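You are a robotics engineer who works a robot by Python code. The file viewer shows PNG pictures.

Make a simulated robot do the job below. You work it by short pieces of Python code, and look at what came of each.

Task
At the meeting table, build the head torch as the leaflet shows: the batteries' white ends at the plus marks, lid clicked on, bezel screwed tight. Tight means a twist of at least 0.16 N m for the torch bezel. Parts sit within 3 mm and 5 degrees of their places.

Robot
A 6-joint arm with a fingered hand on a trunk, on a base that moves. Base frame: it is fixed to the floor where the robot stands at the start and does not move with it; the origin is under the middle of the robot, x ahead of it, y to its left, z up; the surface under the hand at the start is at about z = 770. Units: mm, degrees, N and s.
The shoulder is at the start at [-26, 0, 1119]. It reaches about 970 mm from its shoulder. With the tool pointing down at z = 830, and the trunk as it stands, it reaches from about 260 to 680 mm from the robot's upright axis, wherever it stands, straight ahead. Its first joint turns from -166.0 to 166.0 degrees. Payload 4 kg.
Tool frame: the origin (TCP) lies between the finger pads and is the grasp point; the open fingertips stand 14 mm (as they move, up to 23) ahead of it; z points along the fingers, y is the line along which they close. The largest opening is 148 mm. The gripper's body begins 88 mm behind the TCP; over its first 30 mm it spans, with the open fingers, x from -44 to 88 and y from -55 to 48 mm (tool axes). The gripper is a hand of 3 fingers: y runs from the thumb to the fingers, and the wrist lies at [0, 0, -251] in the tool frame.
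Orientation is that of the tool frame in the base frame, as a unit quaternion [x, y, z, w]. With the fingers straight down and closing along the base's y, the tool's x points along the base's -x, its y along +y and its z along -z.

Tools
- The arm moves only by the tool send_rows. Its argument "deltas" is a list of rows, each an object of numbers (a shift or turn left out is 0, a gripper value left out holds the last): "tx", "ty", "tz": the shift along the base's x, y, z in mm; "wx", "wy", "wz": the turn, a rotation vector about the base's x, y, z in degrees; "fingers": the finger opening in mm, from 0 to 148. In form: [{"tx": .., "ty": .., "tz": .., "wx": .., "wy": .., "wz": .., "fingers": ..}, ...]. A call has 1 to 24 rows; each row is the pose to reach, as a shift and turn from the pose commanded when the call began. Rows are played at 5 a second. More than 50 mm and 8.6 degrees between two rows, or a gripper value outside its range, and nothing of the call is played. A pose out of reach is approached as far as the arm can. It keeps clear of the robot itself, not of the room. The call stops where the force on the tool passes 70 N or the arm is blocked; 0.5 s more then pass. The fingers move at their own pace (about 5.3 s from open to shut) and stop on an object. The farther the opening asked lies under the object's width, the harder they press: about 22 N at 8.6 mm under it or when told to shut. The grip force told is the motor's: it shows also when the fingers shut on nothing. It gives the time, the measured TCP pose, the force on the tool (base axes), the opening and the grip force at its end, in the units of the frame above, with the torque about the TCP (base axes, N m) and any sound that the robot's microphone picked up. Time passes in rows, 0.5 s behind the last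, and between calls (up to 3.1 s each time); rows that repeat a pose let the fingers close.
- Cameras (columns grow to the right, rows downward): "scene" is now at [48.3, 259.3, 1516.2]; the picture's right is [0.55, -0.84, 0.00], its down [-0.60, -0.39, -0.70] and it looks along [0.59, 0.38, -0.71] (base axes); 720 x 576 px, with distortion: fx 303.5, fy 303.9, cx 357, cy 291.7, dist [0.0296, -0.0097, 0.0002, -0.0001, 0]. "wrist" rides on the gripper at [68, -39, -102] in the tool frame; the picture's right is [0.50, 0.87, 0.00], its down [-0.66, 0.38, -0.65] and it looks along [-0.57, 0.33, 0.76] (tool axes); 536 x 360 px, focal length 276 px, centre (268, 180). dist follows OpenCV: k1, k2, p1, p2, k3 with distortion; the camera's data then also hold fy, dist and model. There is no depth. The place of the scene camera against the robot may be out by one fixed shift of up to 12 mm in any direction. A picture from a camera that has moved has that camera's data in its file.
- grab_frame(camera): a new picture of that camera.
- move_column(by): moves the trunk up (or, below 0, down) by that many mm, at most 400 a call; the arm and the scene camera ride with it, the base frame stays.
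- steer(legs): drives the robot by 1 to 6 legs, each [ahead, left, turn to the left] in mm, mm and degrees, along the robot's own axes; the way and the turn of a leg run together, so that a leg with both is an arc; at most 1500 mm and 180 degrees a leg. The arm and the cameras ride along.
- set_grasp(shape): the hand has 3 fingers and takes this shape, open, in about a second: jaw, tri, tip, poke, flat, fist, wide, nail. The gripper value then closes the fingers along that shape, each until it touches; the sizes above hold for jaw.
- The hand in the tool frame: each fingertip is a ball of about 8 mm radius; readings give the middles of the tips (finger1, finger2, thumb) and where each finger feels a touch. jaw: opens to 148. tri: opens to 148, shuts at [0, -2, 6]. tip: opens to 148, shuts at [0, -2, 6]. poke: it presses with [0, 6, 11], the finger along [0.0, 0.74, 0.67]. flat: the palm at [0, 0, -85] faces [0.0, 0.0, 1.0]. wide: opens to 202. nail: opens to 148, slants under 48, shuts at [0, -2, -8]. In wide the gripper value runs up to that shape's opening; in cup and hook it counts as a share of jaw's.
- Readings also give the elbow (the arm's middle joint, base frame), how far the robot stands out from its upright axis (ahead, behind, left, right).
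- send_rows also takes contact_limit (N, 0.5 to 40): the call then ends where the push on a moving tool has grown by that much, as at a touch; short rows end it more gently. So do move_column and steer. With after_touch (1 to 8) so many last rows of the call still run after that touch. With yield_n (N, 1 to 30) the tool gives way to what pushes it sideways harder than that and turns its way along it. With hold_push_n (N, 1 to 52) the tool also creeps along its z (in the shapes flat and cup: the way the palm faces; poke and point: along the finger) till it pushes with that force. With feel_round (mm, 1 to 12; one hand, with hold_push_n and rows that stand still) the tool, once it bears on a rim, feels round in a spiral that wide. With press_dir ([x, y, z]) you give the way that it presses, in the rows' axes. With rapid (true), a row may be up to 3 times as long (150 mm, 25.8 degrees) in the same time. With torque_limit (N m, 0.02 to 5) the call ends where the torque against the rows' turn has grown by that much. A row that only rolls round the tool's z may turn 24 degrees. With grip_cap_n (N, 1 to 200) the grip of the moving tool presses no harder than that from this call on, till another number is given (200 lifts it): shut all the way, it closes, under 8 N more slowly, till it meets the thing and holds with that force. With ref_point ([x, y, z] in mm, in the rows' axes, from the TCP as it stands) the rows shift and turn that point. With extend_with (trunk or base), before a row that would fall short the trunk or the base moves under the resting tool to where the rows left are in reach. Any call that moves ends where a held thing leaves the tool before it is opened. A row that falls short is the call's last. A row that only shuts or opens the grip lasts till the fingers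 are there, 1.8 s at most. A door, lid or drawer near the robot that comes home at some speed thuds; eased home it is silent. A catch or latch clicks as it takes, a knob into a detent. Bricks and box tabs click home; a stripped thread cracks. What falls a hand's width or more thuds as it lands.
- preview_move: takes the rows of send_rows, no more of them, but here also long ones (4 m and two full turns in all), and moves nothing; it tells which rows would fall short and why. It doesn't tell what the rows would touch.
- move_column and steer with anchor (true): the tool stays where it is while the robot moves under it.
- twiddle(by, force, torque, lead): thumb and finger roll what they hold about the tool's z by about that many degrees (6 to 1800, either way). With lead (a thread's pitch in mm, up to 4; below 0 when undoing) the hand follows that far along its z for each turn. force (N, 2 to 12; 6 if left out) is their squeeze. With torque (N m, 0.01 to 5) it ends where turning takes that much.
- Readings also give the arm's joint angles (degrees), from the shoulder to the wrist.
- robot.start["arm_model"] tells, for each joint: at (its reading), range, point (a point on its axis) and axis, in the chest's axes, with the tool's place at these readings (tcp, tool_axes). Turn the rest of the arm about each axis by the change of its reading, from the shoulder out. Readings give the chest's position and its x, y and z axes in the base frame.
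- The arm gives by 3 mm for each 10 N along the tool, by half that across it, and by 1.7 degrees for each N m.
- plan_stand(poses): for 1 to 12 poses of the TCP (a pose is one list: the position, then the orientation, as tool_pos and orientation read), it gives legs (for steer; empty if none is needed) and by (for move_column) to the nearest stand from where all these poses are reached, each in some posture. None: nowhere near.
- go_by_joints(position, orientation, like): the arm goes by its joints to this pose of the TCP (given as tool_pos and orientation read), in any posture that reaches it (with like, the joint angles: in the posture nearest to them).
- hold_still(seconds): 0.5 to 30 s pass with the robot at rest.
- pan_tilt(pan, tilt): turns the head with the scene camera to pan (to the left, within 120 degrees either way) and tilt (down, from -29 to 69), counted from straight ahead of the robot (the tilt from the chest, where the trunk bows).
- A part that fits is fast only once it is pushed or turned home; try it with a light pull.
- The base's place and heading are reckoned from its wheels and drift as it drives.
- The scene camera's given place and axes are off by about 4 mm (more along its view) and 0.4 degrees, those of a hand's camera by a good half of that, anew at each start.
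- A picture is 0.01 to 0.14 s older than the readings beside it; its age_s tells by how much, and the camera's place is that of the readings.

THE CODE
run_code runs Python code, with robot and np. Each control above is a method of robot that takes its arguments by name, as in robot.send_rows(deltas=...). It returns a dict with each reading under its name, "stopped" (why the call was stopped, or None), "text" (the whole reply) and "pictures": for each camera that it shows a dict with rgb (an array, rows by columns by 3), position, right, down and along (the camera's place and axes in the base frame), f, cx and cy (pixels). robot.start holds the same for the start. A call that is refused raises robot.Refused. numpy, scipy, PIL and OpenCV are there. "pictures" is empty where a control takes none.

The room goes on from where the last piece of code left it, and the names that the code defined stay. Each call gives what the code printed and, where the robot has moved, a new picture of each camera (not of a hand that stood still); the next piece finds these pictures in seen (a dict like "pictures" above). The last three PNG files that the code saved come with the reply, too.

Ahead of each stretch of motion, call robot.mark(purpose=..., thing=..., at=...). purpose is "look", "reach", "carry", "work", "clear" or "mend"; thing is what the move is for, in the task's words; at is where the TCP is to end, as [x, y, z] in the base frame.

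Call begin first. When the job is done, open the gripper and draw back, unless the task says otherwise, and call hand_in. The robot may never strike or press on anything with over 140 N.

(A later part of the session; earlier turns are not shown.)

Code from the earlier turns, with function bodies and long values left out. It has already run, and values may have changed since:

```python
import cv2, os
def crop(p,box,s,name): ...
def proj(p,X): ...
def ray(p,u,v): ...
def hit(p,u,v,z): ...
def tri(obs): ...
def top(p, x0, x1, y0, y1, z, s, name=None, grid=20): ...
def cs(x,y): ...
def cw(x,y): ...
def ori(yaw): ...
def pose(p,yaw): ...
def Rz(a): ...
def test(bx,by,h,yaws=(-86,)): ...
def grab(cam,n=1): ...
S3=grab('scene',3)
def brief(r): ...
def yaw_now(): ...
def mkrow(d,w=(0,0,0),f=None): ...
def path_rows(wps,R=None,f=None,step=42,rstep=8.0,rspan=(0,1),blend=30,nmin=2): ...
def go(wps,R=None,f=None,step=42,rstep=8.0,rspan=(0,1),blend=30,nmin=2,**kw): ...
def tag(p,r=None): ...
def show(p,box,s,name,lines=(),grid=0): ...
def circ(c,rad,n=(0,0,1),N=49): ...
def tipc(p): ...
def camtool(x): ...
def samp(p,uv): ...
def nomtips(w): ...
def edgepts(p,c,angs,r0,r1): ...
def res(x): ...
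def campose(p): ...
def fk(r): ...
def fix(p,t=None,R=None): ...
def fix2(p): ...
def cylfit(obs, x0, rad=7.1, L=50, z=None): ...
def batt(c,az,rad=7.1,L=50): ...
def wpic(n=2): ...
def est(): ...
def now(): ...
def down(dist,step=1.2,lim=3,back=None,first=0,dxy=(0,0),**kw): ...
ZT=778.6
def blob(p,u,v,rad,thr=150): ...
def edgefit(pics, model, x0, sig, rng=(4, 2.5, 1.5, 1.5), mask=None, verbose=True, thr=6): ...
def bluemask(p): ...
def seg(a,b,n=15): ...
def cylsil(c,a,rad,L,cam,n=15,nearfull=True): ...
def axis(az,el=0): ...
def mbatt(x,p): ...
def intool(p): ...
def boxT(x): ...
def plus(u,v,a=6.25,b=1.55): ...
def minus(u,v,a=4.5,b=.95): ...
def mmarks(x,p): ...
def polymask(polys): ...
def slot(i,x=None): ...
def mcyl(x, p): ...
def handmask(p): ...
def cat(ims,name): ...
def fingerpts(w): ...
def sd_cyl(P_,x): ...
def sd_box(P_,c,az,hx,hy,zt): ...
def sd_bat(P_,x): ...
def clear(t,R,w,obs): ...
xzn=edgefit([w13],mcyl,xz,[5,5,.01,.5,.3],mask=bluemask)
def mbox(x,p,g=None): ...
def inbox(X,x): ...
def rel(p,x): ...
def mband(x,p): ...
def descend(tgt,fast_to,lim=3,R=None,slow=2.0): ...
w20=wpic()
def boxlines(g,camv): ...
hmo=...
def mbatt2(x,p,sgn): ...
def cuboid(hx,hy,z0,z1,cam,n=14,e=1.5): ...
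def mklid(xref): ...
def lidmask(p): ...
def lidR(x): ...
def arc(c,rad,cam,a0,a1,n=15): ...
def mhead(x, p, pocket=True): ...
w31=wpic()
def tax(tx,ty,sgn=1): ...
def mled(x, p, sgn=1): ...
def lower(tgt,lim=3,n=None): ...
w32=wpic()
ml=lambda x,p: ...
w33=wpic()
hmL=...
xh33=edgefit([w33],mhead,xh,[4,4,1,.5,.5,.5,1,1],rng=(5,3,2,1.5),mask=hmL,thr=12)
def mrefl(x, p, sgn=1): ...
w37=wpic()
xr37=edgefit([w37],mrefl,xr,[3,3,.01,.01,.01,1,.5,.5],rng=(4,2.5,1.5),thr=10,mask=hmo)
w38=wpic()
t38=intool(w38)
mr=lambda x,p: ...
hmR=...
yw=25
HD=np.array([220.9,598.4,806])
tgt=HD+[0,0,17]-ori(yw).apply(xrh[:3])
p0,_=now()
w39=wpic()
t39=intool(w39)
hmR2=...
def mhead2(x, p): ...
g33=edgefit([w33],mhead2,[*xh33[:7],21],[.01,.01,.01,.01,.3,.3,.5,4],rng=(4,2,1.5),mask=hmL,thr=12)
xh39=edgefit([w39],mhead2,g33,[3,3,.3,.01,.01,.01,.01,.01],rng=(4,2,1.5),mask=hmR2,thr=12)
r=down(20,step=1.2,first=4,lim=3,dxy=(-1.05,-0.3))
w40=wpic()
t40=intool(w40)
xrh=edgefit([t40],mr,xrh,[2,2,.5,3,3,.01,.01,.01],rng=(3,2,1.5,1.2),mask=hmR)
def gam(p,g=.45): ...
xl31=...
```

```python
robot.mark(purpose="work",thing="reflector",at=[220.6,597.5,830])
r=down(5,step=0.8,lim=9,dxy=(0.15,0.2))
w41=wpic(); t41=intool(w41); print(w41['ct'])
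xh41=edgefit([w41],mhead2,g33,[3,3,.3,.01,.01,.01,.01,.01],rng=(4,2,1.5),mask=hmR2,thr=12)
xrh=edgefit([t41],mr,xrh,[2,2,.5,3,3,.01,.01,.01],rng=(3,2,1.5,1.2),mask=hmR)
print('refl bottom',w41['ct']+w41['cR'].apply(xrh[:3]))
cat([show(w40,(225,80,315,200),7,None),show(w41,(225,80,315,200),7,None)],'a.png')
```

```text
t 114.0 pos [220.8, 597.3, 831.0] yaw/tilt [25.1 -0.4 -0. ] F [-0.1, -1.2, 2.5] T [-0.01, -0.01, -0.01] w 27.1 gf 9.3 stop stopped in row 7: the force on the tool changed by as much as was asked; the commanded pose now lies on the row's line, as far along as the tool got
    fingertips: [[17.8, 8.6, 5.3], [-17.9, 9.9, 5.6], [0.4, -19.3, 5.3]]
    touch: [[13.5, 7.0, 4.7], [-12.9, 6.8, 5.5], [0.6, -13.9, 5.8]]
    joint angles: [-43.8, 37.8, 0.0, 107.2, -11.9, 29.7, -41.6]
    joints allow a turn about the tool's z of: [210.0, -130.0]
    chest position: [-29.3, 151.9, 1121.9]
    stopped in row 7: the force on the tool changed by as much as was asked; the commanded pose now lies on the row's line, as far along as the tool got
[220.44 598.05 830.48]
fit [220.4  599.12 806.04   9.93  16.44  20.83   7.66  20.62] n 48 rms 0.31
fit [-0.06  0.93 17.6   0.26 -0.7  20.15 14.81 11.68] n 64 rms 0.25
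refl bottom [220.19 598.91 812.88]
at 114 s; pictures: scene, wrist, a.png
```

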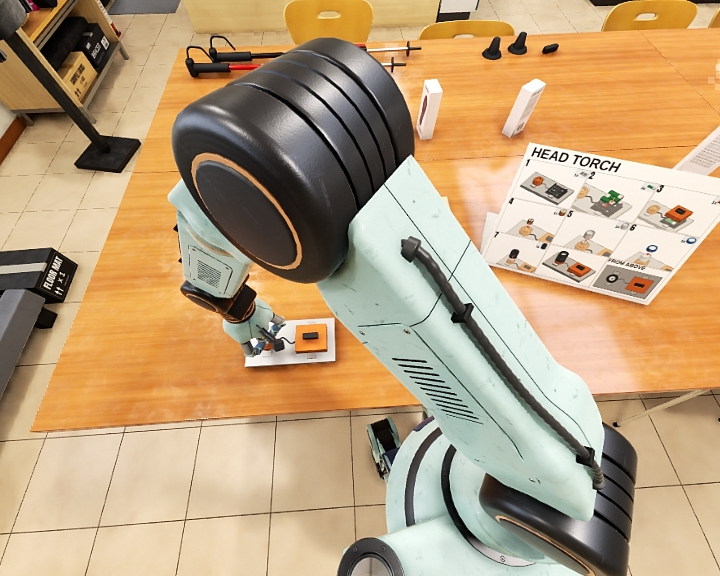

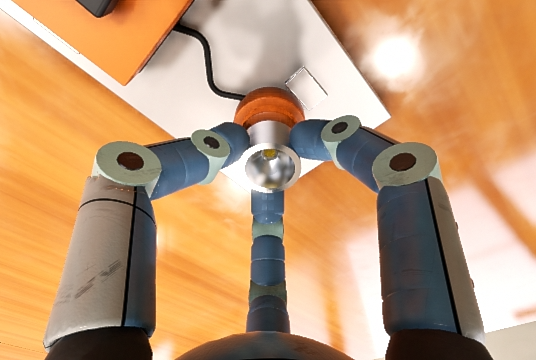

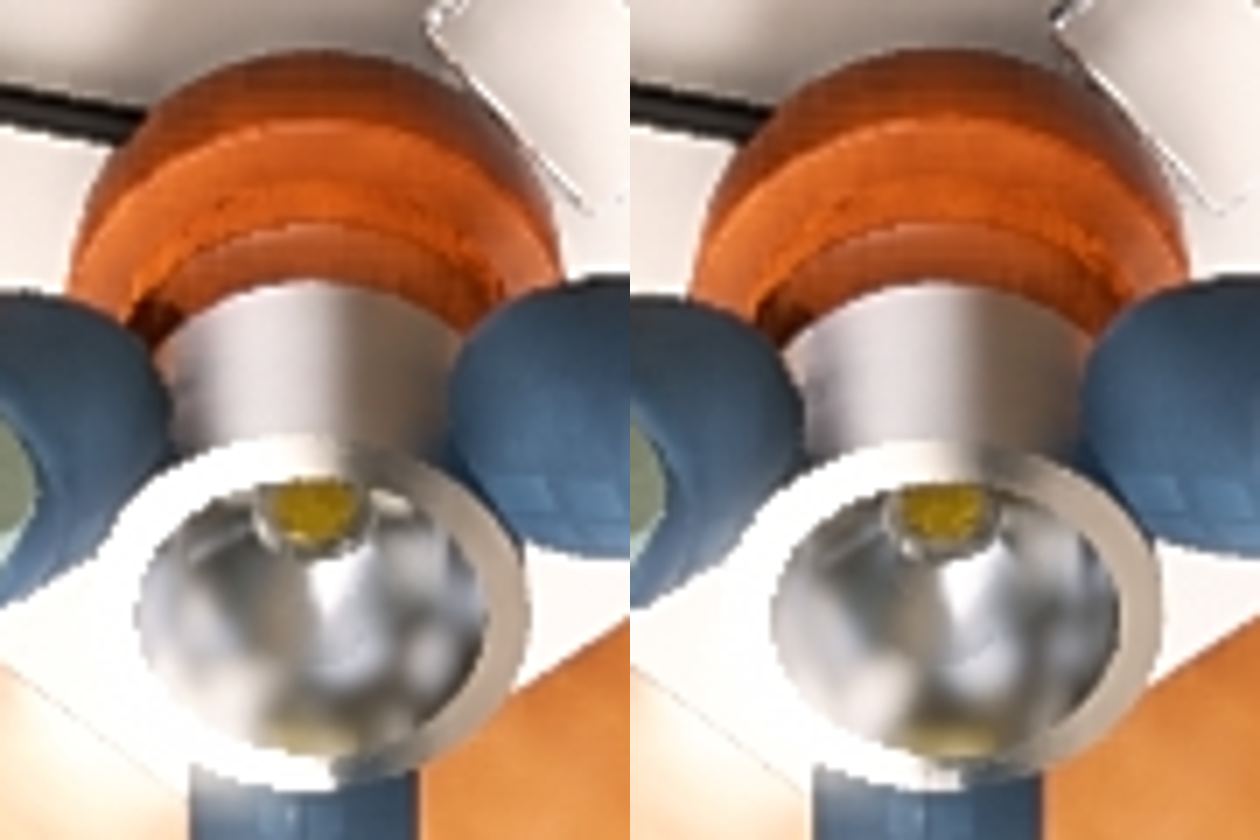

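```python
robot.mark(purpose="clear",thing="reflector",at=[220.4,598,870])
r=brief(robot.send_rows(deltas=[mkrow((0,0,0.6),f=31),mkrow((0,0,0.6),f=45)]))
w42=wpic()
xh42=edgefit([w42],mhead2,g33,[3,3,.3,.01,.01,.01,.01,.01],rng=(4,2,1.5),mask=hmR2,thr=12)
xr42=edgefit([w42],mrefl,[xh42[0],xh42[1],812.8,0,0,*xr37[5:]],[2,2,1,3,3,.01,.01,.01],rng=(3,2,1.5,1.2),mask=bluemask)
robot.mark(purpose="reach",thing="lens",at=[681.8,198.6,793.6])
p0,_=now()
r=go([(p0[0],p0[1],890),(681.8,198.6,872),(681.8,198.6,826)],R=-15,step=46,blend=28,rspan=(0.07,.88))
w43=wpic(); print(w43['ct'])
xl43=edgefit([w43],mrefl,xl31,[3,3,.01,.01,.01,.3,.3,.3],rng=(5,3,2,1.5),thr=10,mask=hmo)
show(w43,(200,70,340,200),7,'a.png',mrefl(xl43,w43))
show(w42,(200,70,340,210),6,'b.png')
```

```text
t 115.0 pos [219.4, 597.4, 829.5] yaw/tilt [25.1 -0.4 -0. ] F [-0.4, 0.5, 0.4] T [-0.01, 0.01, 0.02] w 46.7 gf 0.0 stop None
    fingertips: [[26.5, 15.4, 6.4], [-27.8, 14.5, 5.3], [-0.1, -29.9, 5.2]]
    joint angles: [-43.8, 37.9, 0.0, 107.2, -12.0, 29.5, -41.6]
    joints allow a turn about the tool's z of: [210.0, -130.0]
    chest position: [-29.2, 152.1, 1122.0]
fit [220.1  597.61 806.01   9.93  16.44  20.83   7.66  20.62] n 49 rms 0.29
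fit [219.98 597.74 811.71   0.29  -0.31  20.15  14.8   11.68] n 93 rms 0.31
t 119.9 pos [682.0, 199.6, 826.9] yaw/tilt [-14.9   0.3  -0.2] F [0.4, 0.1, 0.5] T [-0.02, 0.0, 0.0] w 47.0 gf 0.2 stop None
    fingertips: [[26.5, 15.4, 6.4], [-27.8, 14.5, 5.3], [-0.1, -29.9, 5.2]]
    joint angles: [16.3, 61.6, 0.0, 50.4, 2.4, 60.5, -73.0]
    joints allow a turn about the tool's z of: [240.0, -100.0]
    chest position: [-29.2, 152.2, 1122.0]
[681.66 199.13 826.22]
fit [682.2  198.38 778.6   -0.     0.     8.06  14.77  11.79] n 72 rms 0.45
at 120 s; pictures: scene, wrist, a.png, b.png
```

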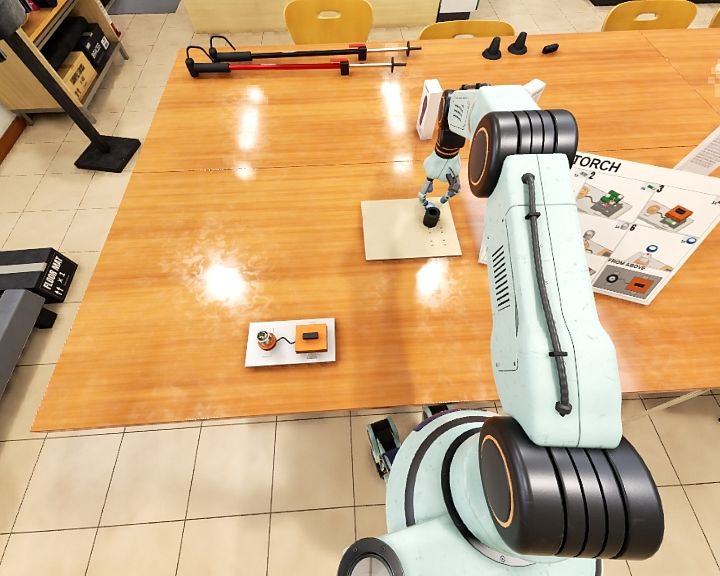

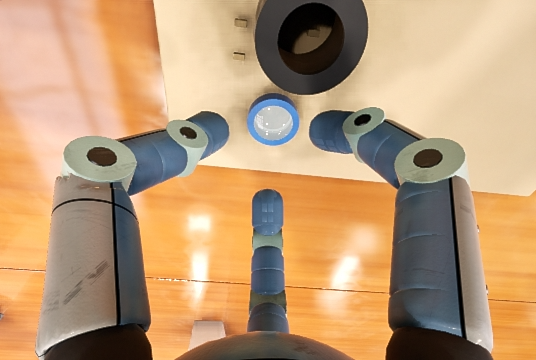

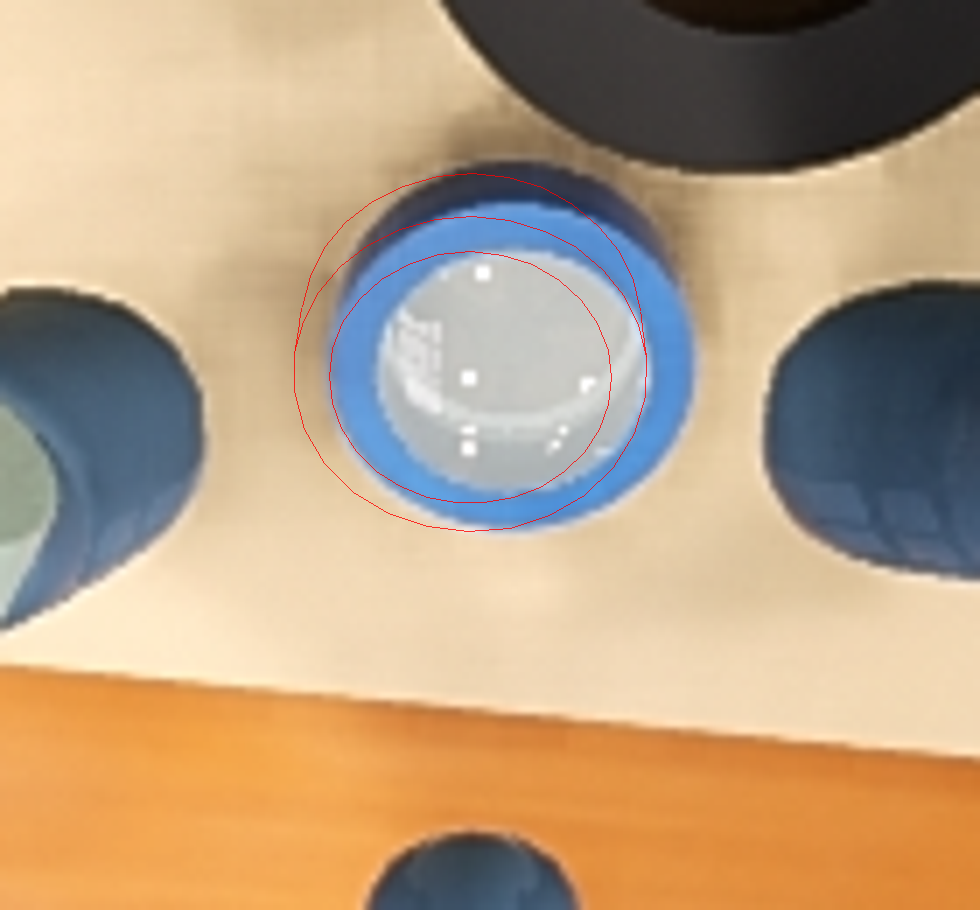

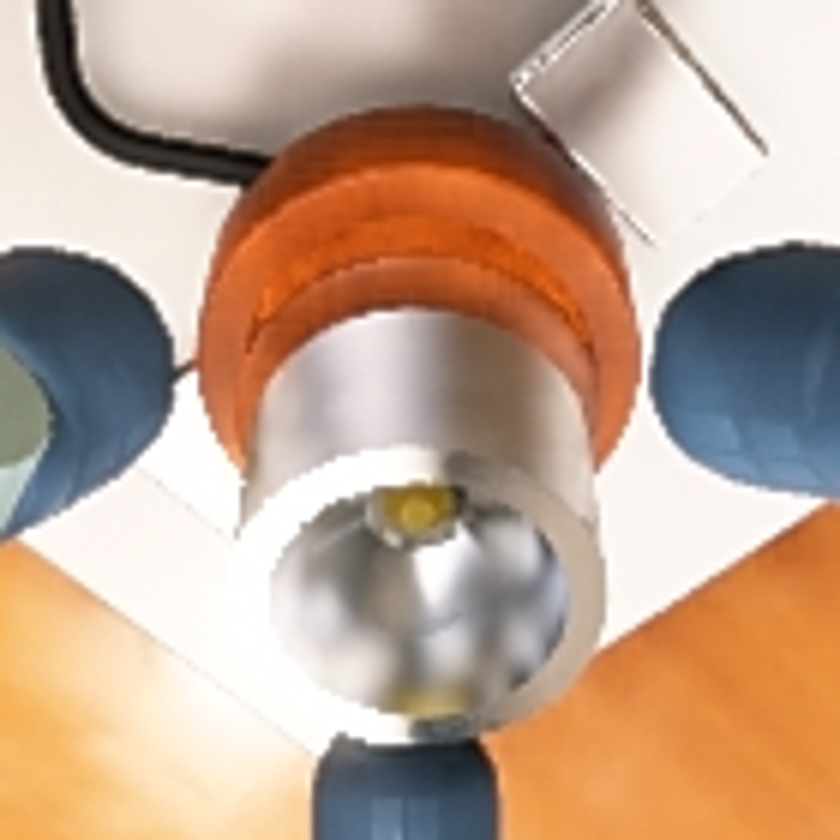

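```python
m31=polymask([[(0,150),(80,137),(150,134),(200,110),(200,300),(0,300)]])
c=tri([(w43,200+513/7,70+369/7),(w31,*proj(w31,xl31[:3]+[0,0,xl31[5]]))]); print(c)
c=c[0]
xl2=edgefit([w43,w31],mrefl,[c[0],c[1],c[2]-8,0,0,8,14.9,11.2],[3,3,3,.01,.01,1,1,1],rng=(3,2,1.5),thr=10,mask=lambda p:hmo(p) if p is w43 else m31(p))
xl43=edgefit([w43],mrefl,xl2,[3,3,.01,.01,.01,.3,.3,.3],rng=(3,2,1.5),thr=10,mask=hmo)
show(w43,(230,80,320,160),9,'a.png',mrefl(xl43,w43))
xz43=edgefit([w43],mcyl,xzn,[3,3,.01,.3,.3],rng=(5,3,2,1.5),thr=10,mask=hmo)
print(clear(np.array([xl43[0],xl43[1],794]),ori(-15),47,[lambda P_:sd_cyl(P_,xz43)]))
```

```text
(array([678.87, 200.9 , 790.32]), [0.7, 0.7])
fit [679.08 200.88 782.46   0.    -0.     7.97  14.59  10.99] n 154 rms 0.4
fit [678.68 200.97 782.46  -0.    -0.     7.9   14.74  11.09] n 84 rms 0.16
fit [625.96 199.43 778.6   43.21  20.57] n 26 rms 0.36
[7.970324243265317]
at 120 s; pictures: a.png
```

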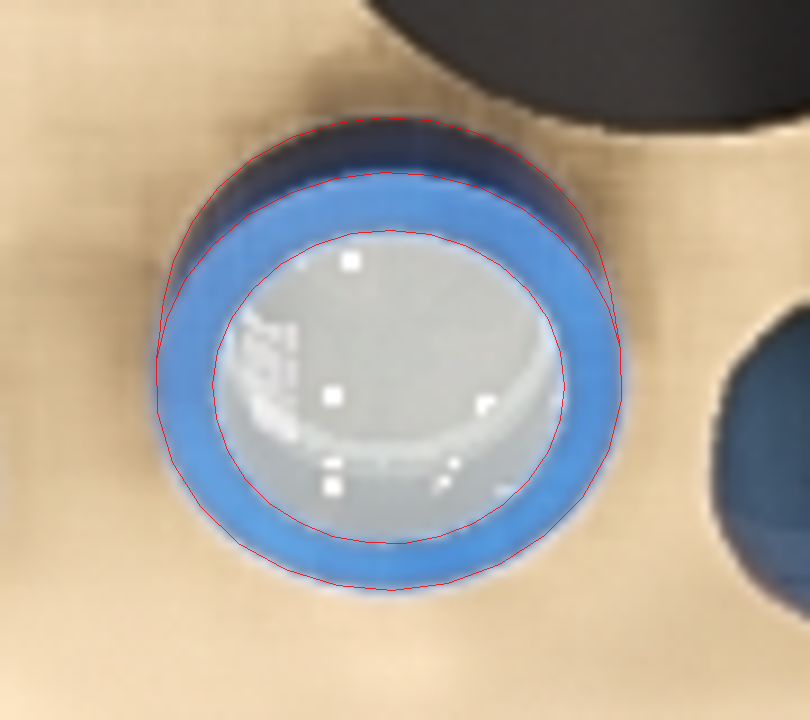

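```python
r=lower((xl43[0],xl43[1],793.7))
if r['stopped'] is None or now()[0][2]<795:
    dz=0 if r['stopped'] is None and r['ft_force'][2]<1.5 else .6
    r=brief(robot.send_rows(deltas=[mkrow((0,0,dz),f=20),mkrow((0,0,dz),f=20)],grip_cap_n=8))
w44=wpic(); t44=intool(w44); print(w44['ct'])
xlh=edgefit([t44],mr,[0,0,w44['ct'][2]-xl43[2],0,0,*xl43[5:]],[2,2,1,3,3,.01,.01,.01],rng=(3,2,1.5,1.2),mask=hmR)
show(t44,(210,100,330,200),8,'a.png',mr(xlh,t44))
```

```text
t 121.8 pos [679.7, 200.8, 793.2] yaw/tilt [-14.9   0.3  -0.2] F [-0.3, 0.2, 0.0] T [0.02, 0.0, 0.0] w 47.0 gf 0.0 stop None
    fingertips: [[26.5, 15.4, 6.4], [-27.8, 14.5, 5.3], [-0.1, -29.9, 5.2]]
    joint angles: [16.0, 64.4, 0.0, 50.2, 2.5, 57.9, -72.8]
    joints allow a turn about the tool's z of: [240.0, -100.0]
    chest position: [-29.1, 152.1, 1122.0]
t 122.9 pos [679.7, 200.7, 793.4] yaw/tilt [-14.9   0.1  -0.2] F [1.8, -0.7, -0.7] T [0.0, 0.01, 0.02] w 28.8 gf 8.3 stop None
    mean force: [0.11, 0.12, -0.15]
    fingertips: [[18.0, 10.1, 4.6], [-19.4, 10.2, 5.0], [0.1, -20.3, 5.4]]
    touch: [[12.7, 6.8, 5.2], [-13.2, 7.6, 4.9], [0.1, -15.3, 4.8]]
    joint angles: [16.0, 64.4, 0.0, 50.2, 2.5, 57.9, -72.8]
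    joints allow a turn about the tool's z of: [240.0, -100.0]
    chest position: [-29.2, 152.1, 1122.0]
[679.21 200.69 793.44]
fit [-0.39  0.18 10.79 -0.47 -0.16  7.9  14.74 11.09] n 56 rms 0.17
at 123 s; pictures: scene, wrist, a.png
```

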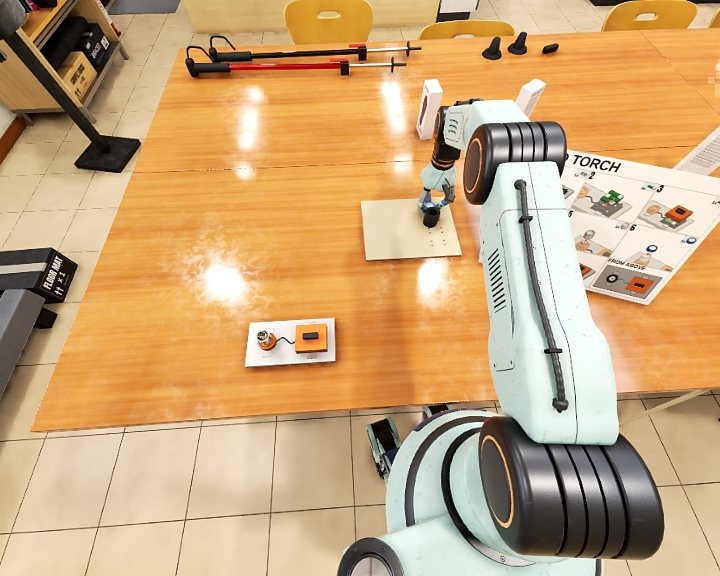

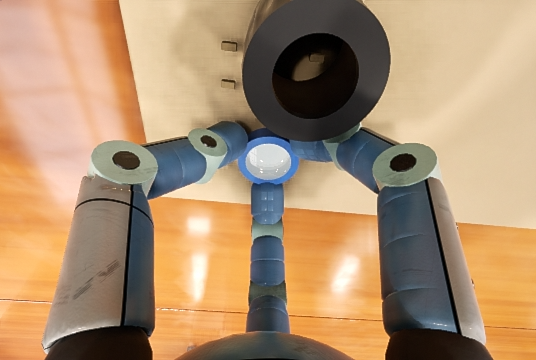

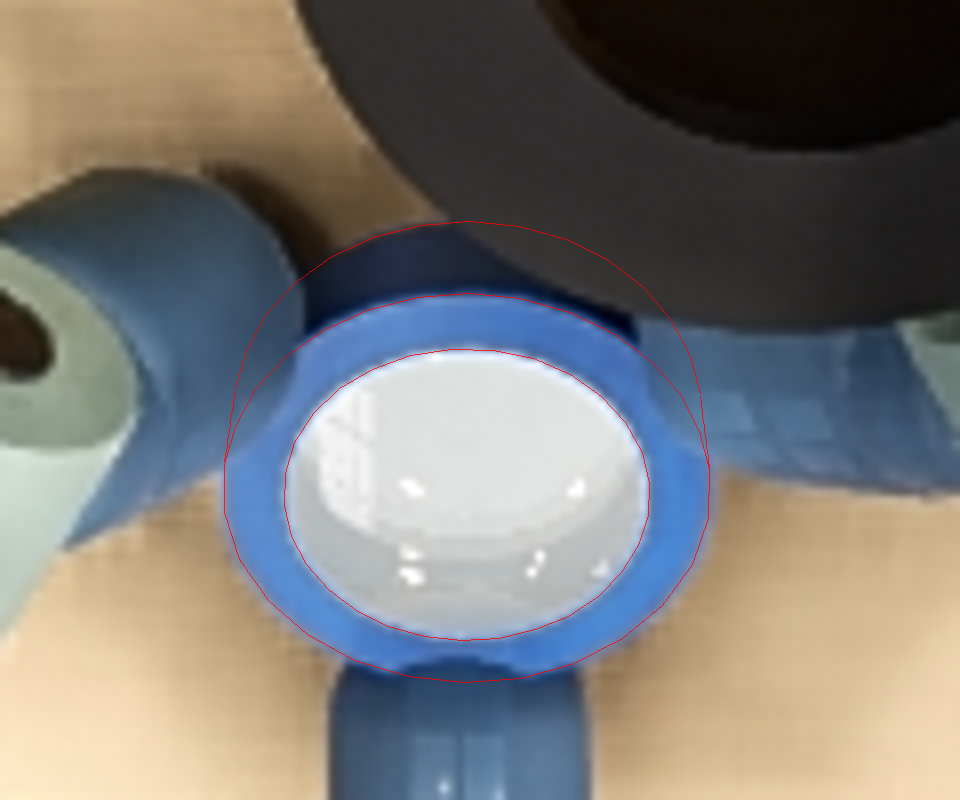

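```python
yw=30
HD=np.array([220.6,598.3,806])
tgt=np.array([HD[0],HD[1],845])-ori(yw).apply(xlh[:3])
robot.mark(purpose="carry",thing="lens",at=[float(tgt[0]),float(tgt[1]),843])
p0,_=now()
r=go([(p0[0],p0[1],875),(tgt[0],tgt[1],884),tgt],R=yw,step=46,blend=28,rspan=(0.1,.92))
w45=wpic(); t45=intool(w45); print(w45['ct'])
xlh=edgefit([t45],mr,xlh,[2,2,.5,3,3,.01,.01,.01],rng=(3,2,1.5,1.2),mask=hmR)
def mstack(x,p):
    cam=p['position']; c=np.array(x[:3])
    return mhead2(np.r_[c,g33[3:]],p)+[arc(c+[0,0,6.2],14.8,cam,-75,75,19),arc(c+[0,0,26.35],14.8,cam,-60,60,19)]
xh45=edgefit([w45],mstack,HD,[3,3,.5],rng=(4,2,1.5),mask=hmR,thr=12)
print('lens',w45['ct']+w45['cR'].apply(xlh[:3]))
show(w45,(200,60,340,200),7,'a.png',mstack(xh45,w45))
```

```text
t 127.7 pos [221.0, 598.6, 857.2] yaw/tilt [30.  -0.1  0.3] F [-0.9, 0.0, 0.0] T [-0.01, 0.02, -0.02] w 28.8 gf 8.2 stop None
    fingertips: [[18.0, 10.1, 4.6], [-18.1, 9.9, 4.8], [0.1, -20.3, 5.4]]
    touch: [[13.1, 6.6, 5.6], [-13.4, 6.7, 5.5], [0.4, -14.7, 4.9]]
    joint angles: [-43.9, 34.5, 0.0, 107.5, -10.2, 32.5, -48.3]
    joints allow a turn about the tool's z of: [220.0, -120.0]
    chest position: [-29.2, 152.1, 1122.0]
[221.5  598.06 856.27]
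fit [-0.06  0.03 10.74 -1.07 -0.46  7.9  14.74 11.09] n 60 rms 0.24
fit [220.9  598.26 805.86] n 106 rms 0.29
lens [221.54 598.16 845.53]
at 128 s; pictures: scene, wrist, a.png
```

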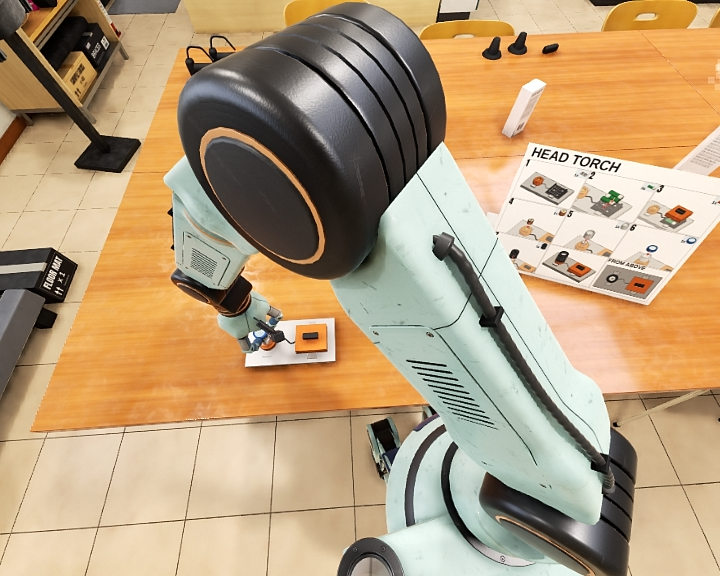

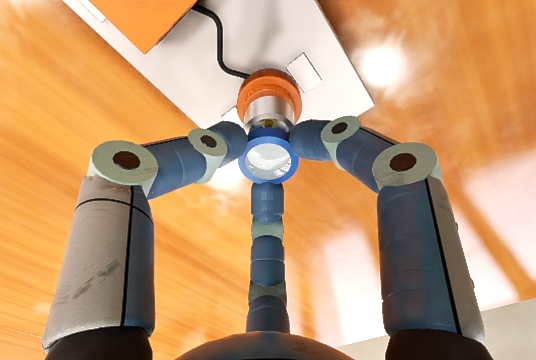

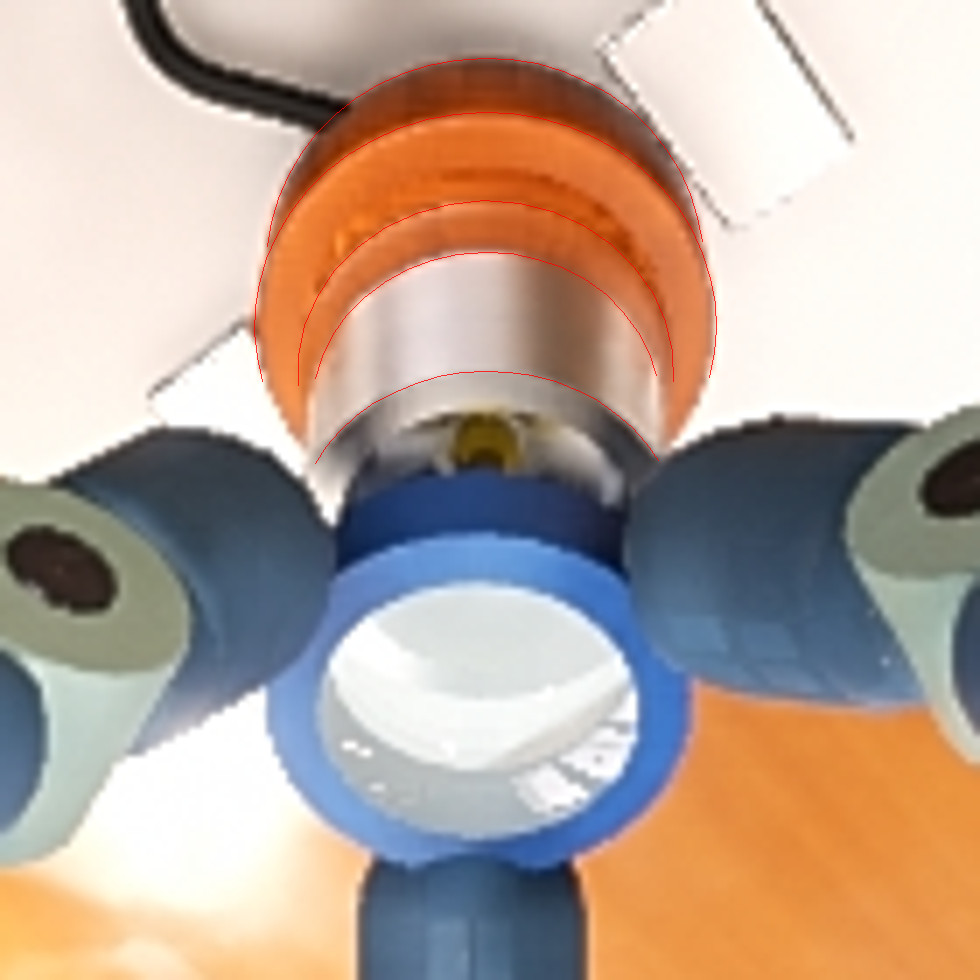

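```python
r=down(16,step=1.0,first=6,lim=2.2,dxy=(-0.75,0.05))
w46=wpic(); t46=intool(w46); print(w46['ct'])
xlh=edgefit([t46],mr,xlh,[2,2,.5,3,3,.01,.01,.01],rng=(3,2,1.5,1.2),mask=hmR)
xh46=edgefit([w46],lambda x,p:mstack(x,p)[:4],HD,[3,3,.5],rng=(4,2,1.5),mask=hmR,thr=12)
print('lens',w46['ct']+w46['cR'].apply(xlh[:3]))
show(w46,(200,60,340,200),7,'a.png',mstack(xh46,w46)[4:])
```

```text
t 130.6 pos [218.4, 598.1, 844.1] yaw/tilt [30.  -0.1  0.3] F [0.2, 0.1, 1.0] T [-0.04, 0.01, -0.04] w 28.9 gf 8.7 stop stopped in row 12: the force on the tool changed by as much as was asked; the commanded pose now lies on the row's line, as far along as the tool got
    fingertips: [[18.0, 10.1, 4.6], [-18.1, 9.9, 4.8], [0.1, -20.3, 5.4]]
    touch: [[13.1, 7.5, 4.8], [-13.2, 6.9, 4.8], [1.2, -15.1, 5.3]]
    joint angles: [-43.9, 36.1, 0.0, 107.4, -10.7, 30.9, -47.7]
    joints allow a turn about the tool's z of: [220.0, -120.0]
    chest position: [-29.2, 152.0, 1121.9]
    stopped in row 12: the force on the tool changed by as much as was asked; the commanded pose now lies on the row's line, as far along as the tool got
[218.86 598.14 843.35]
fit [-0.35  0.12 10.77 -0.2  -0.22  7.9  14.74 11.09] n 59 rms 0.22
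fit [219.65 598.27 805.98] n 81 rms 0.33
lens [219.12 598.46 832.58]
at 131 s; pictures: scene, wrist, a.png
```

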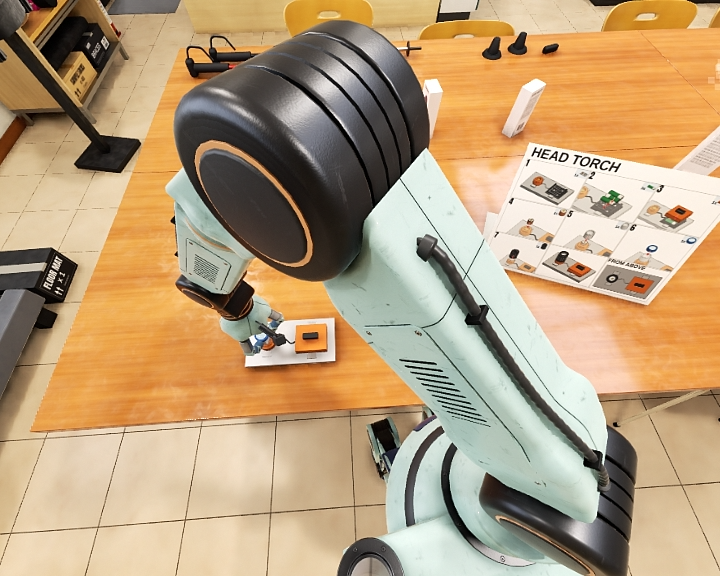

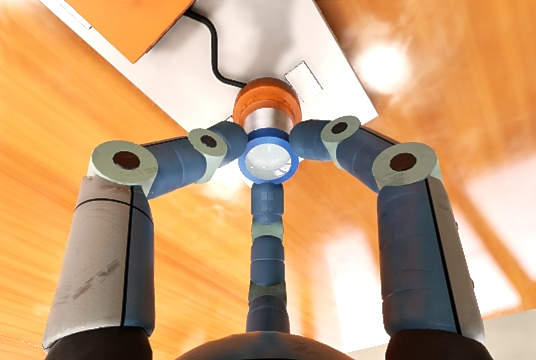

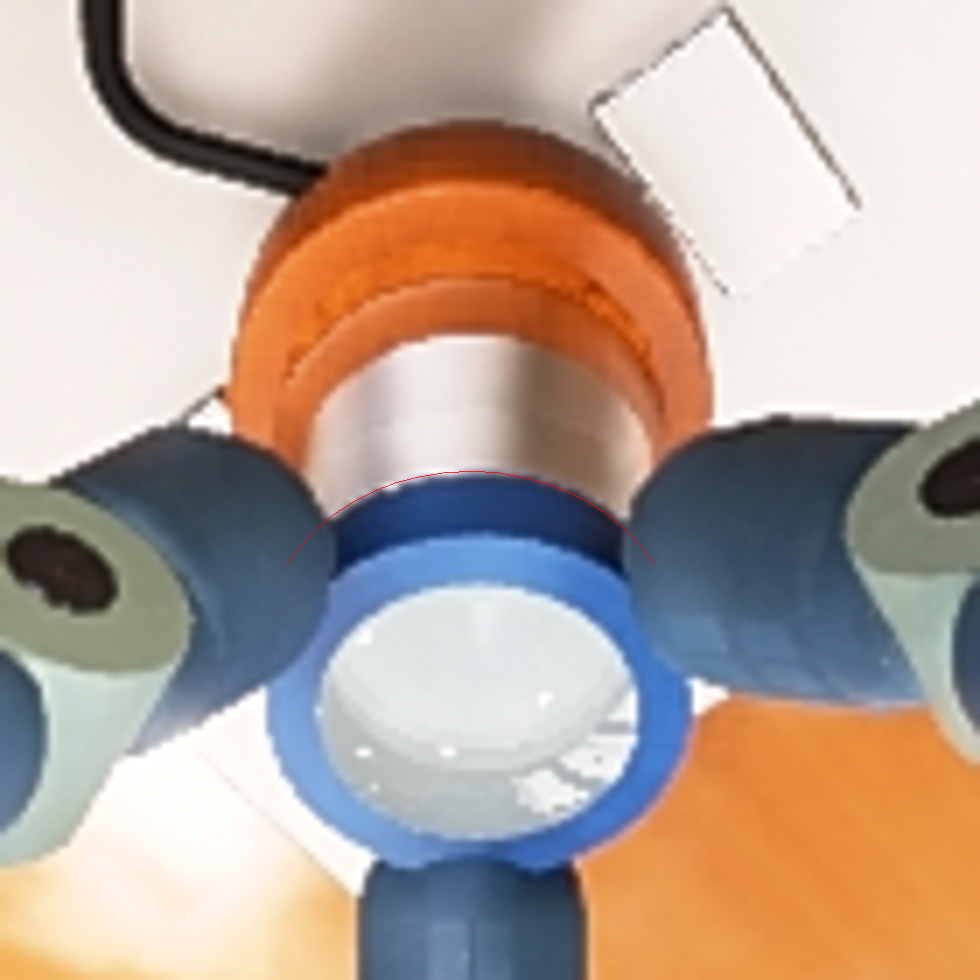

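```python
robot.mark(purpose="clear",thing="lens",at=[219.5,598,885])
r=brief(robot.send_rows(deltas=[mkrow((0.4,-0.15,0.2)),mkrow((0.4,-0.15,0.2),f=33),mkrow((0.4,-0.15,0.2),f=46)]))
w47=wpic()
xh47=edgefit([w47],lambda x,p:mstack(x,p)[:4],HD,[3,3,.5],rng=(4,2,1.5),mask=hmR,thr=12)
xl47=edgefit([w47],mrefl,[xh47[0],xh47[1],832.4,0,0,*xl43[5:]],[2,2,1,3,3,.01,.01,.01],rng=(3,2,1.5,1.2))
robot.mark(purpose="reach",thing="bezel",at=[625.5,199.7,816])
p0,_=now()
r=go([(p0[0],p0[1],893),(625.5,199.7,885),(625.5,199.7,850)],R=62,f=58,step=46,blend=28,rspan=(0.07,.9))
w48=wpic(); print(w48['ct'])
hmW=polymask([[(0,130),(160,112),(205,105),(225,115),(225,145),(195,178),(0,360)],[(312,112),(380,100),(536,125),(536,360),(312,152)],[(250,192),(288,192),(288,360),(250,360)]])
xz48=edgefit([w48],mrefl,[625.5,199.7,ZT,0,0,43.1,20.6,11.8],[3,3,.01,.01,.01,1,.5,1],rng=(5,3,2,1.5),thr=10,mask=hmW)
show(gam(w48,.7),(200,70,340,200),7,'a.png',mrefl(xz48,w48))
show(w47,(200,60,340,200),6,'b.png')
```

```text
t 132.0 pos [218.4, 598.1, 843.9] yaw/tilt [30.  -0.1  0.3] F [0.3, -0.7, 0.8] T [-0.02, 0.03, 0.0] w 45.8 gf 0.0 stop None
    mean force: [0.13, 0.08, -0.02]
    fingertips: [[27.1, 14.8, 6.7], [-25.9, 15.3, 6.4], [0.4, -30.7, 6.0]]
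    joint angles: [-43.9, 36.1, 0.0, 107.4, -10.7, 30.9, -47.8]
    joints allow a turn about the tool's z of: [220.0, -120.0]
    chest position: [-29.2, 152.1, 1122.0]
fit [219.63 598.2  806.09] n 81 rms 0.33
fit [219.2  598.69 832.23   0.14  -0.19   7.9   14.74  11.09] n 105 rms 0.18
t 136.4 pos [625.9, 200.6, 851.5] yaw/tilt [61.8 -0.1 -0.1] F [-0.8, 0.1, -0.5] T [0.01, 0.05, 0.0] w 57.2 gf 0.1 stop None
    fingertips: [[32.2, 17.8, 6.9], [-32.0, 18.0, 6.5], [-0.2, -37.0, 5.7]]
    joint angles: [16.1, 49.4, 0.0, 72.0, 2.8, 50.9, -150.2]
    joints allow a turn about the tool's z of: [320.0, -20.0]
    chest position: [-29.2, 152.2, 1122.0]
[625.97 200.01 850.73]
fit [624.98 200.34 778.6   -0.     0.    43.33  20.62  11.9 ] n 105 rms 0.38
at 136 s; pictures: scene, wrist, a.png, b.png
```

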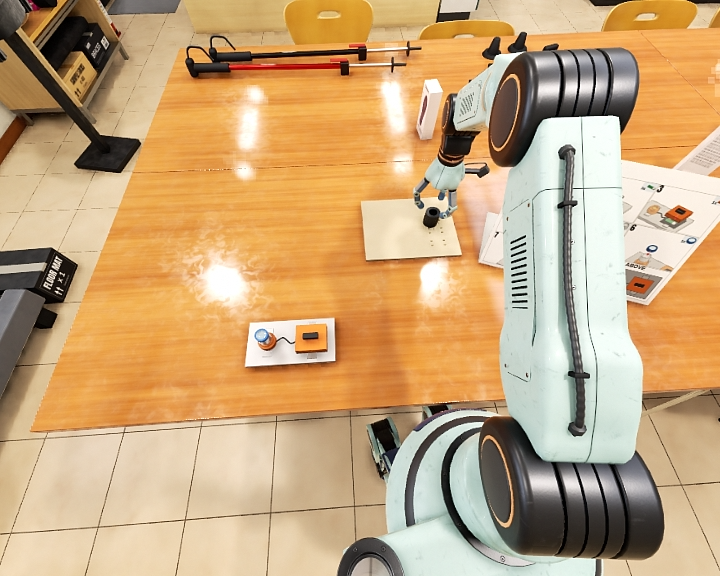

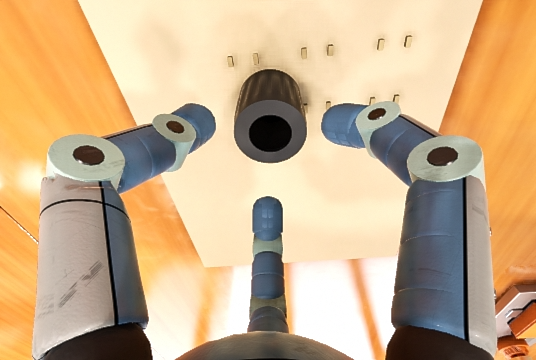

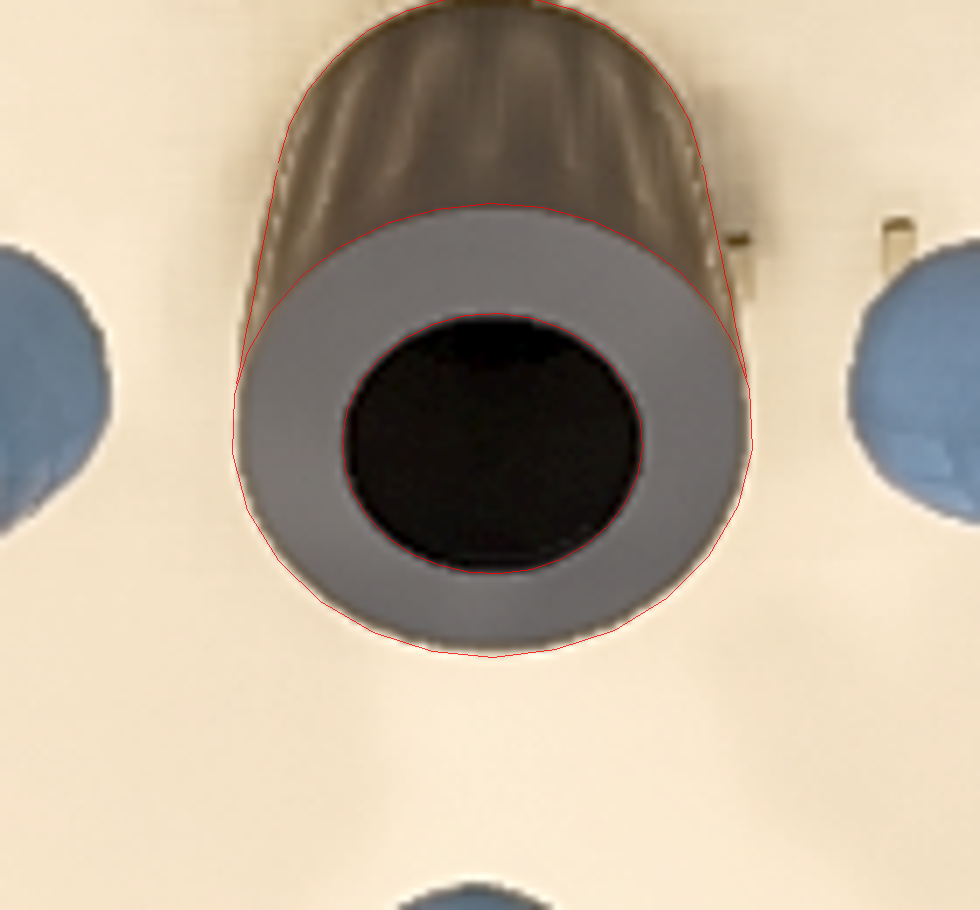

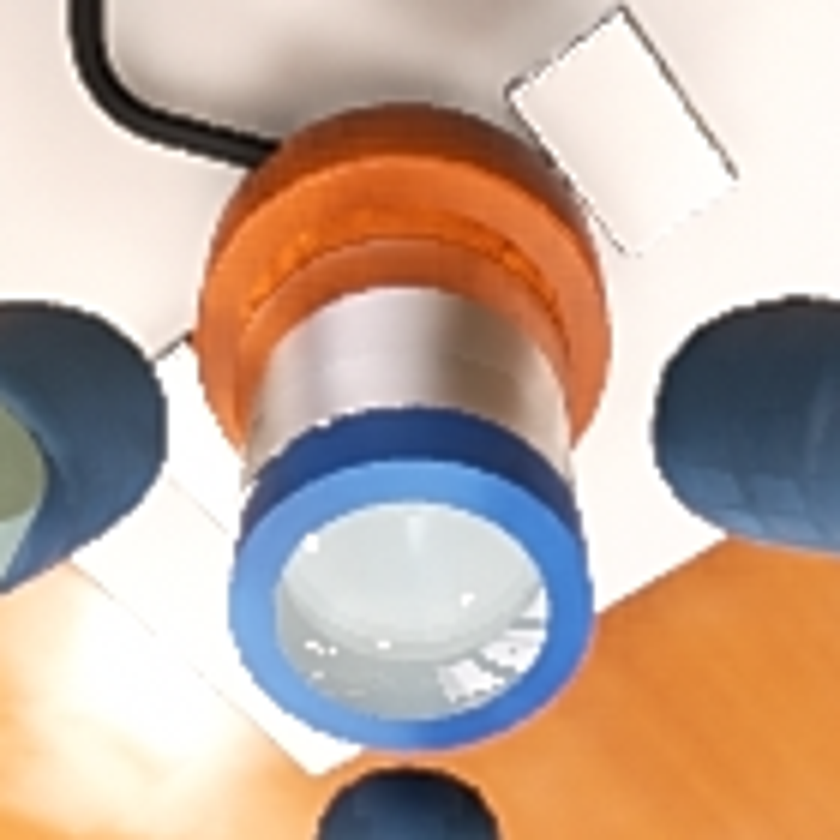

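```python
r=lower((xz48[0],xz48[1],815))
assert r['stopped'] is None
r=brief(robot.send_rows(deltas=[mkrow((0,0,0),f=28),mkrow((0,0,0),f=28)],grip_cap_n=13))
w49=wpic(); t49=intool(w49); print(w49['ct'])
xzh=edgefit([t49],mr,[0,0,w49['ct'][2]-ZT,0,0,*xz48[5:]],[2,2,1,3,3,.01,.01,.01],rng=(4,2,1.5,1.2),mask=bluemask)
show(gam(t49,.7),(200,75,340,215),7,'a.png',mr(xzh,t49))
```

```text
t 138.5 pos [626.6, 200.3, 816.1] yaw/tilt [61.8 -0.1 -0.1] F [0.0, 0.6, 0.2] T [0.03, 0.0, 0.01] w 57.2 gf 0.1 stop None
    fingertips: [[32.2, 17.8, 6.9], [-32.0, 18.0, 6.5], [-0.2, -37.0, 5.7]]
    joint angles: [15.9, 52.8, 0.0, 71.7, 2.9, 47.8, -150.2]
    joints allow a turn about the tool's z of: [320.0, -20.0]
    chest position: [-29.1, 152.1, 1122.0]
t 139.5 pos [626.5, 200.3, 816.0] yaw/tilt [61.8 -0.1 -0.1] F [0.3, 0.0, 0.5] T [-0.01, 0.0, -0.03] w 37.3 gf 13.1 stop None
    mean force: [0.22, -0.07, 0.12]
    fingertips: [[23.0, 13.7, 5.3], [-22.1, 13.0, 6.4], [0.0, -24.9, 5.5]]
    touch: [[19.4, 9.6, 5.1], [-18.2, 11.0, 6.1], [-1.0, -19.6, 5.1]]
    joint angles: [15.9, 52.8, 0.0, 71.8, 2.9, 47.7, -150.2]
    joints allow a turn about the tool's z of: [320.0, -20.0]
    chest position: [-29.2, 152.1, 1122.0]
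[626.17 199.87 814.85]
fit [-0.17  0.9  36.12 -0.47  0.47 43.33 20.62 11.9 ] n 73 rms 0.29
at 140 s; pictures: scene, wrist, a.png
```

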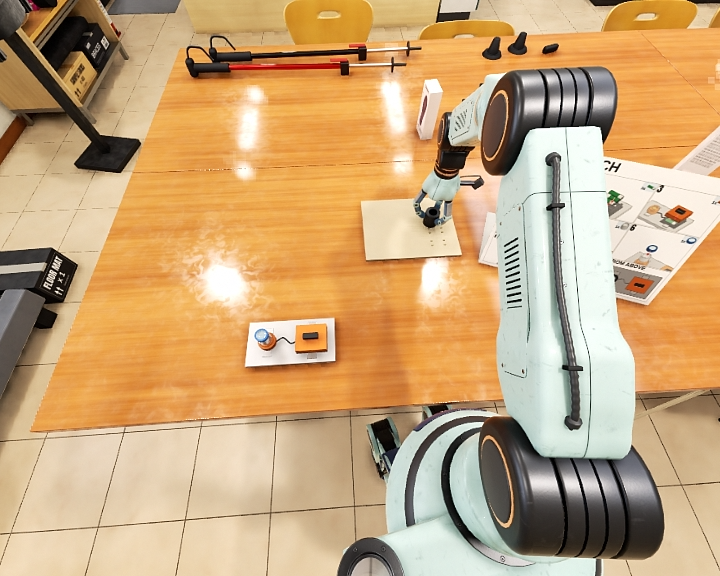

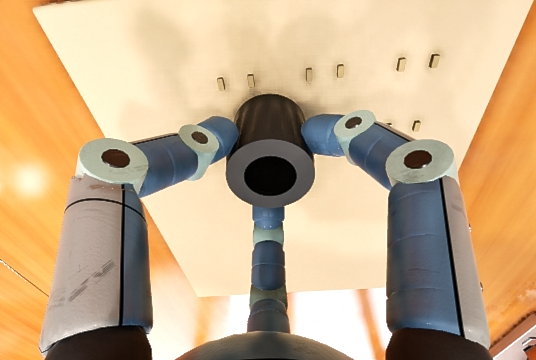

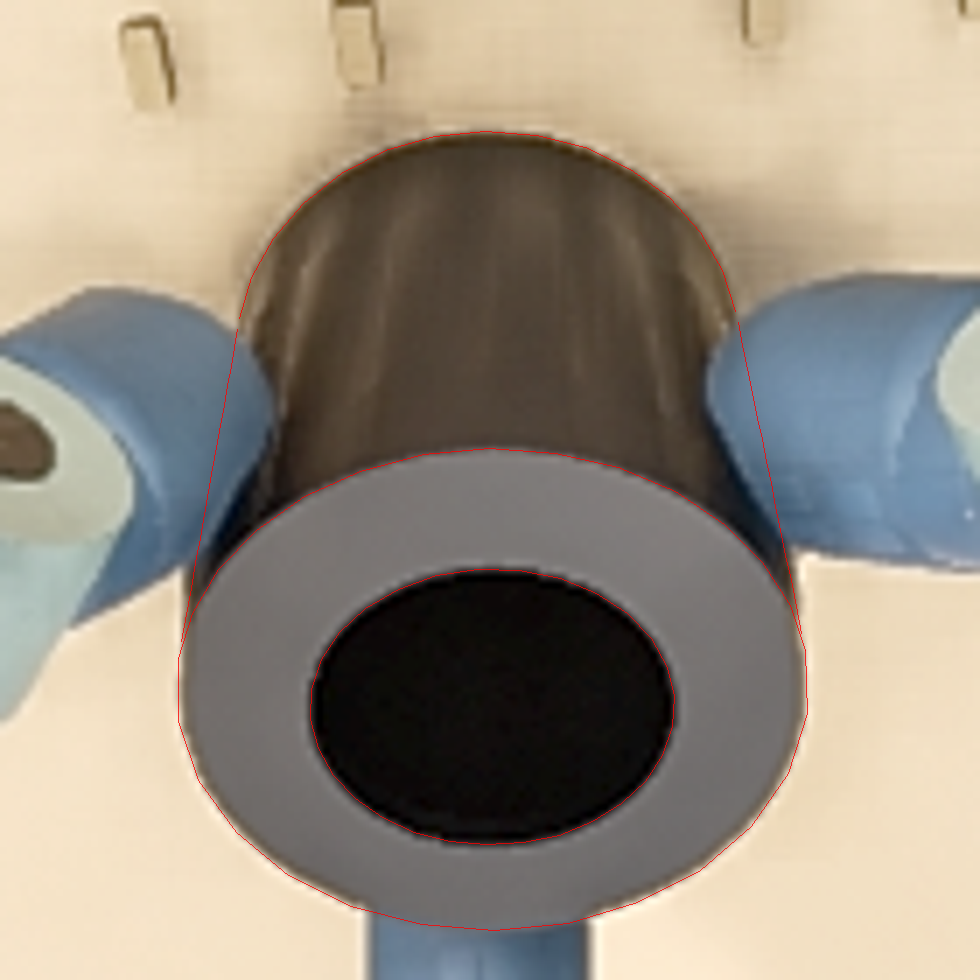

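```python
yw=135
HD=np.array([220.3,598.3,806])
tgt=np.array([HD[0],HD[1],852])-ori(yw).apply(xzh[:3])
robot.mark(purpose="carry",thing="bezel",at=[float(tgt[0]),float(tgt[1]),839])
p0,_=now()
rows=path_rows([(p0[0],p0[1],880),(tgt[0],tgt[1],920),tgt],R=yw,step=46,blend=30,rspan=(0.2,.95))
print(robot.preview_move(deltas=rows)['text'])
r=brief(robot.send_rows(deltas=rows))
w50=wpic(); t50=intool(w50); print(w50['ct'])
xzh=edgefit([t50],mr,xzh,[2,2,.5,3,3,.01,.01,.01],rng=(3,2,1.5,1.2),mask=bluemask)
def bezmask(p):
    m=np.zeros((360,536),np.uint8); uv=proj(t49,np.vstack(mr(xzh,t49))); cv2.fillPoly(m,[cv2.convexHull(uv.astype(np.int32))],1)
    m=cv2.dilate(m,np.ones((5,5))); m[112:]=1; return m>0
xh50=edgefit([w50],lambda x,p:mstack(x,p)[:4],HD,[3,3,.5],rng=(4,2,1.5),mask=bezmask,thr=12)
print('bezel',w50['ct']+w50['cR'].apply(xzh[:3]))
show(w50,(200,40,340,215),6,'a.png',mstack(xh50,w50)[:4])
```

```text
every row is in reach
fingertips at the last pose, as now bent (base frame): [[228.0, 574.0, 884.0], [196.0, 605.0, 883.0], [238.0, 617.0, 884.0]]
t 144.1 pos [220.8, 599.0, 888.3] yaw/tilt [134.8   0.   -0.1] F [0.0, 0.2, -1.4] T [0.0, -0.01, -0.02] w 37.7 gf 13.2 stop None
    fingertips: [[23.0, 13.7, 5.3], [-22.3, 12.5, 6.2], [0.0, -24.9, 5.5]]
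    touch: [[17.7, 10.8, 5.5], [-18.5, 10.0, 5.8], [-1.6, -19.7, 5.0]]
    joint angles: [-44.4, 31.1, 0.0, 106.9, -9.5, 36.7, -153.6]
    joints allow a turn about the tool's z of: [320.0, -20.0]
    chest position: [-29.1, 152.1, 1122.0]
[221.08 598.55 887.62]
fit [-0.4   0.9  36.19 -0.51  0.18 43.33 20.61 11.9 ] n 67 rms 0.3
fit [220.1  597.42 805.9 ] n 89 rms 0.34
bezel [220.2  598.12 851.43]
at 144 s; pictures: scene, wrist, a.png
```

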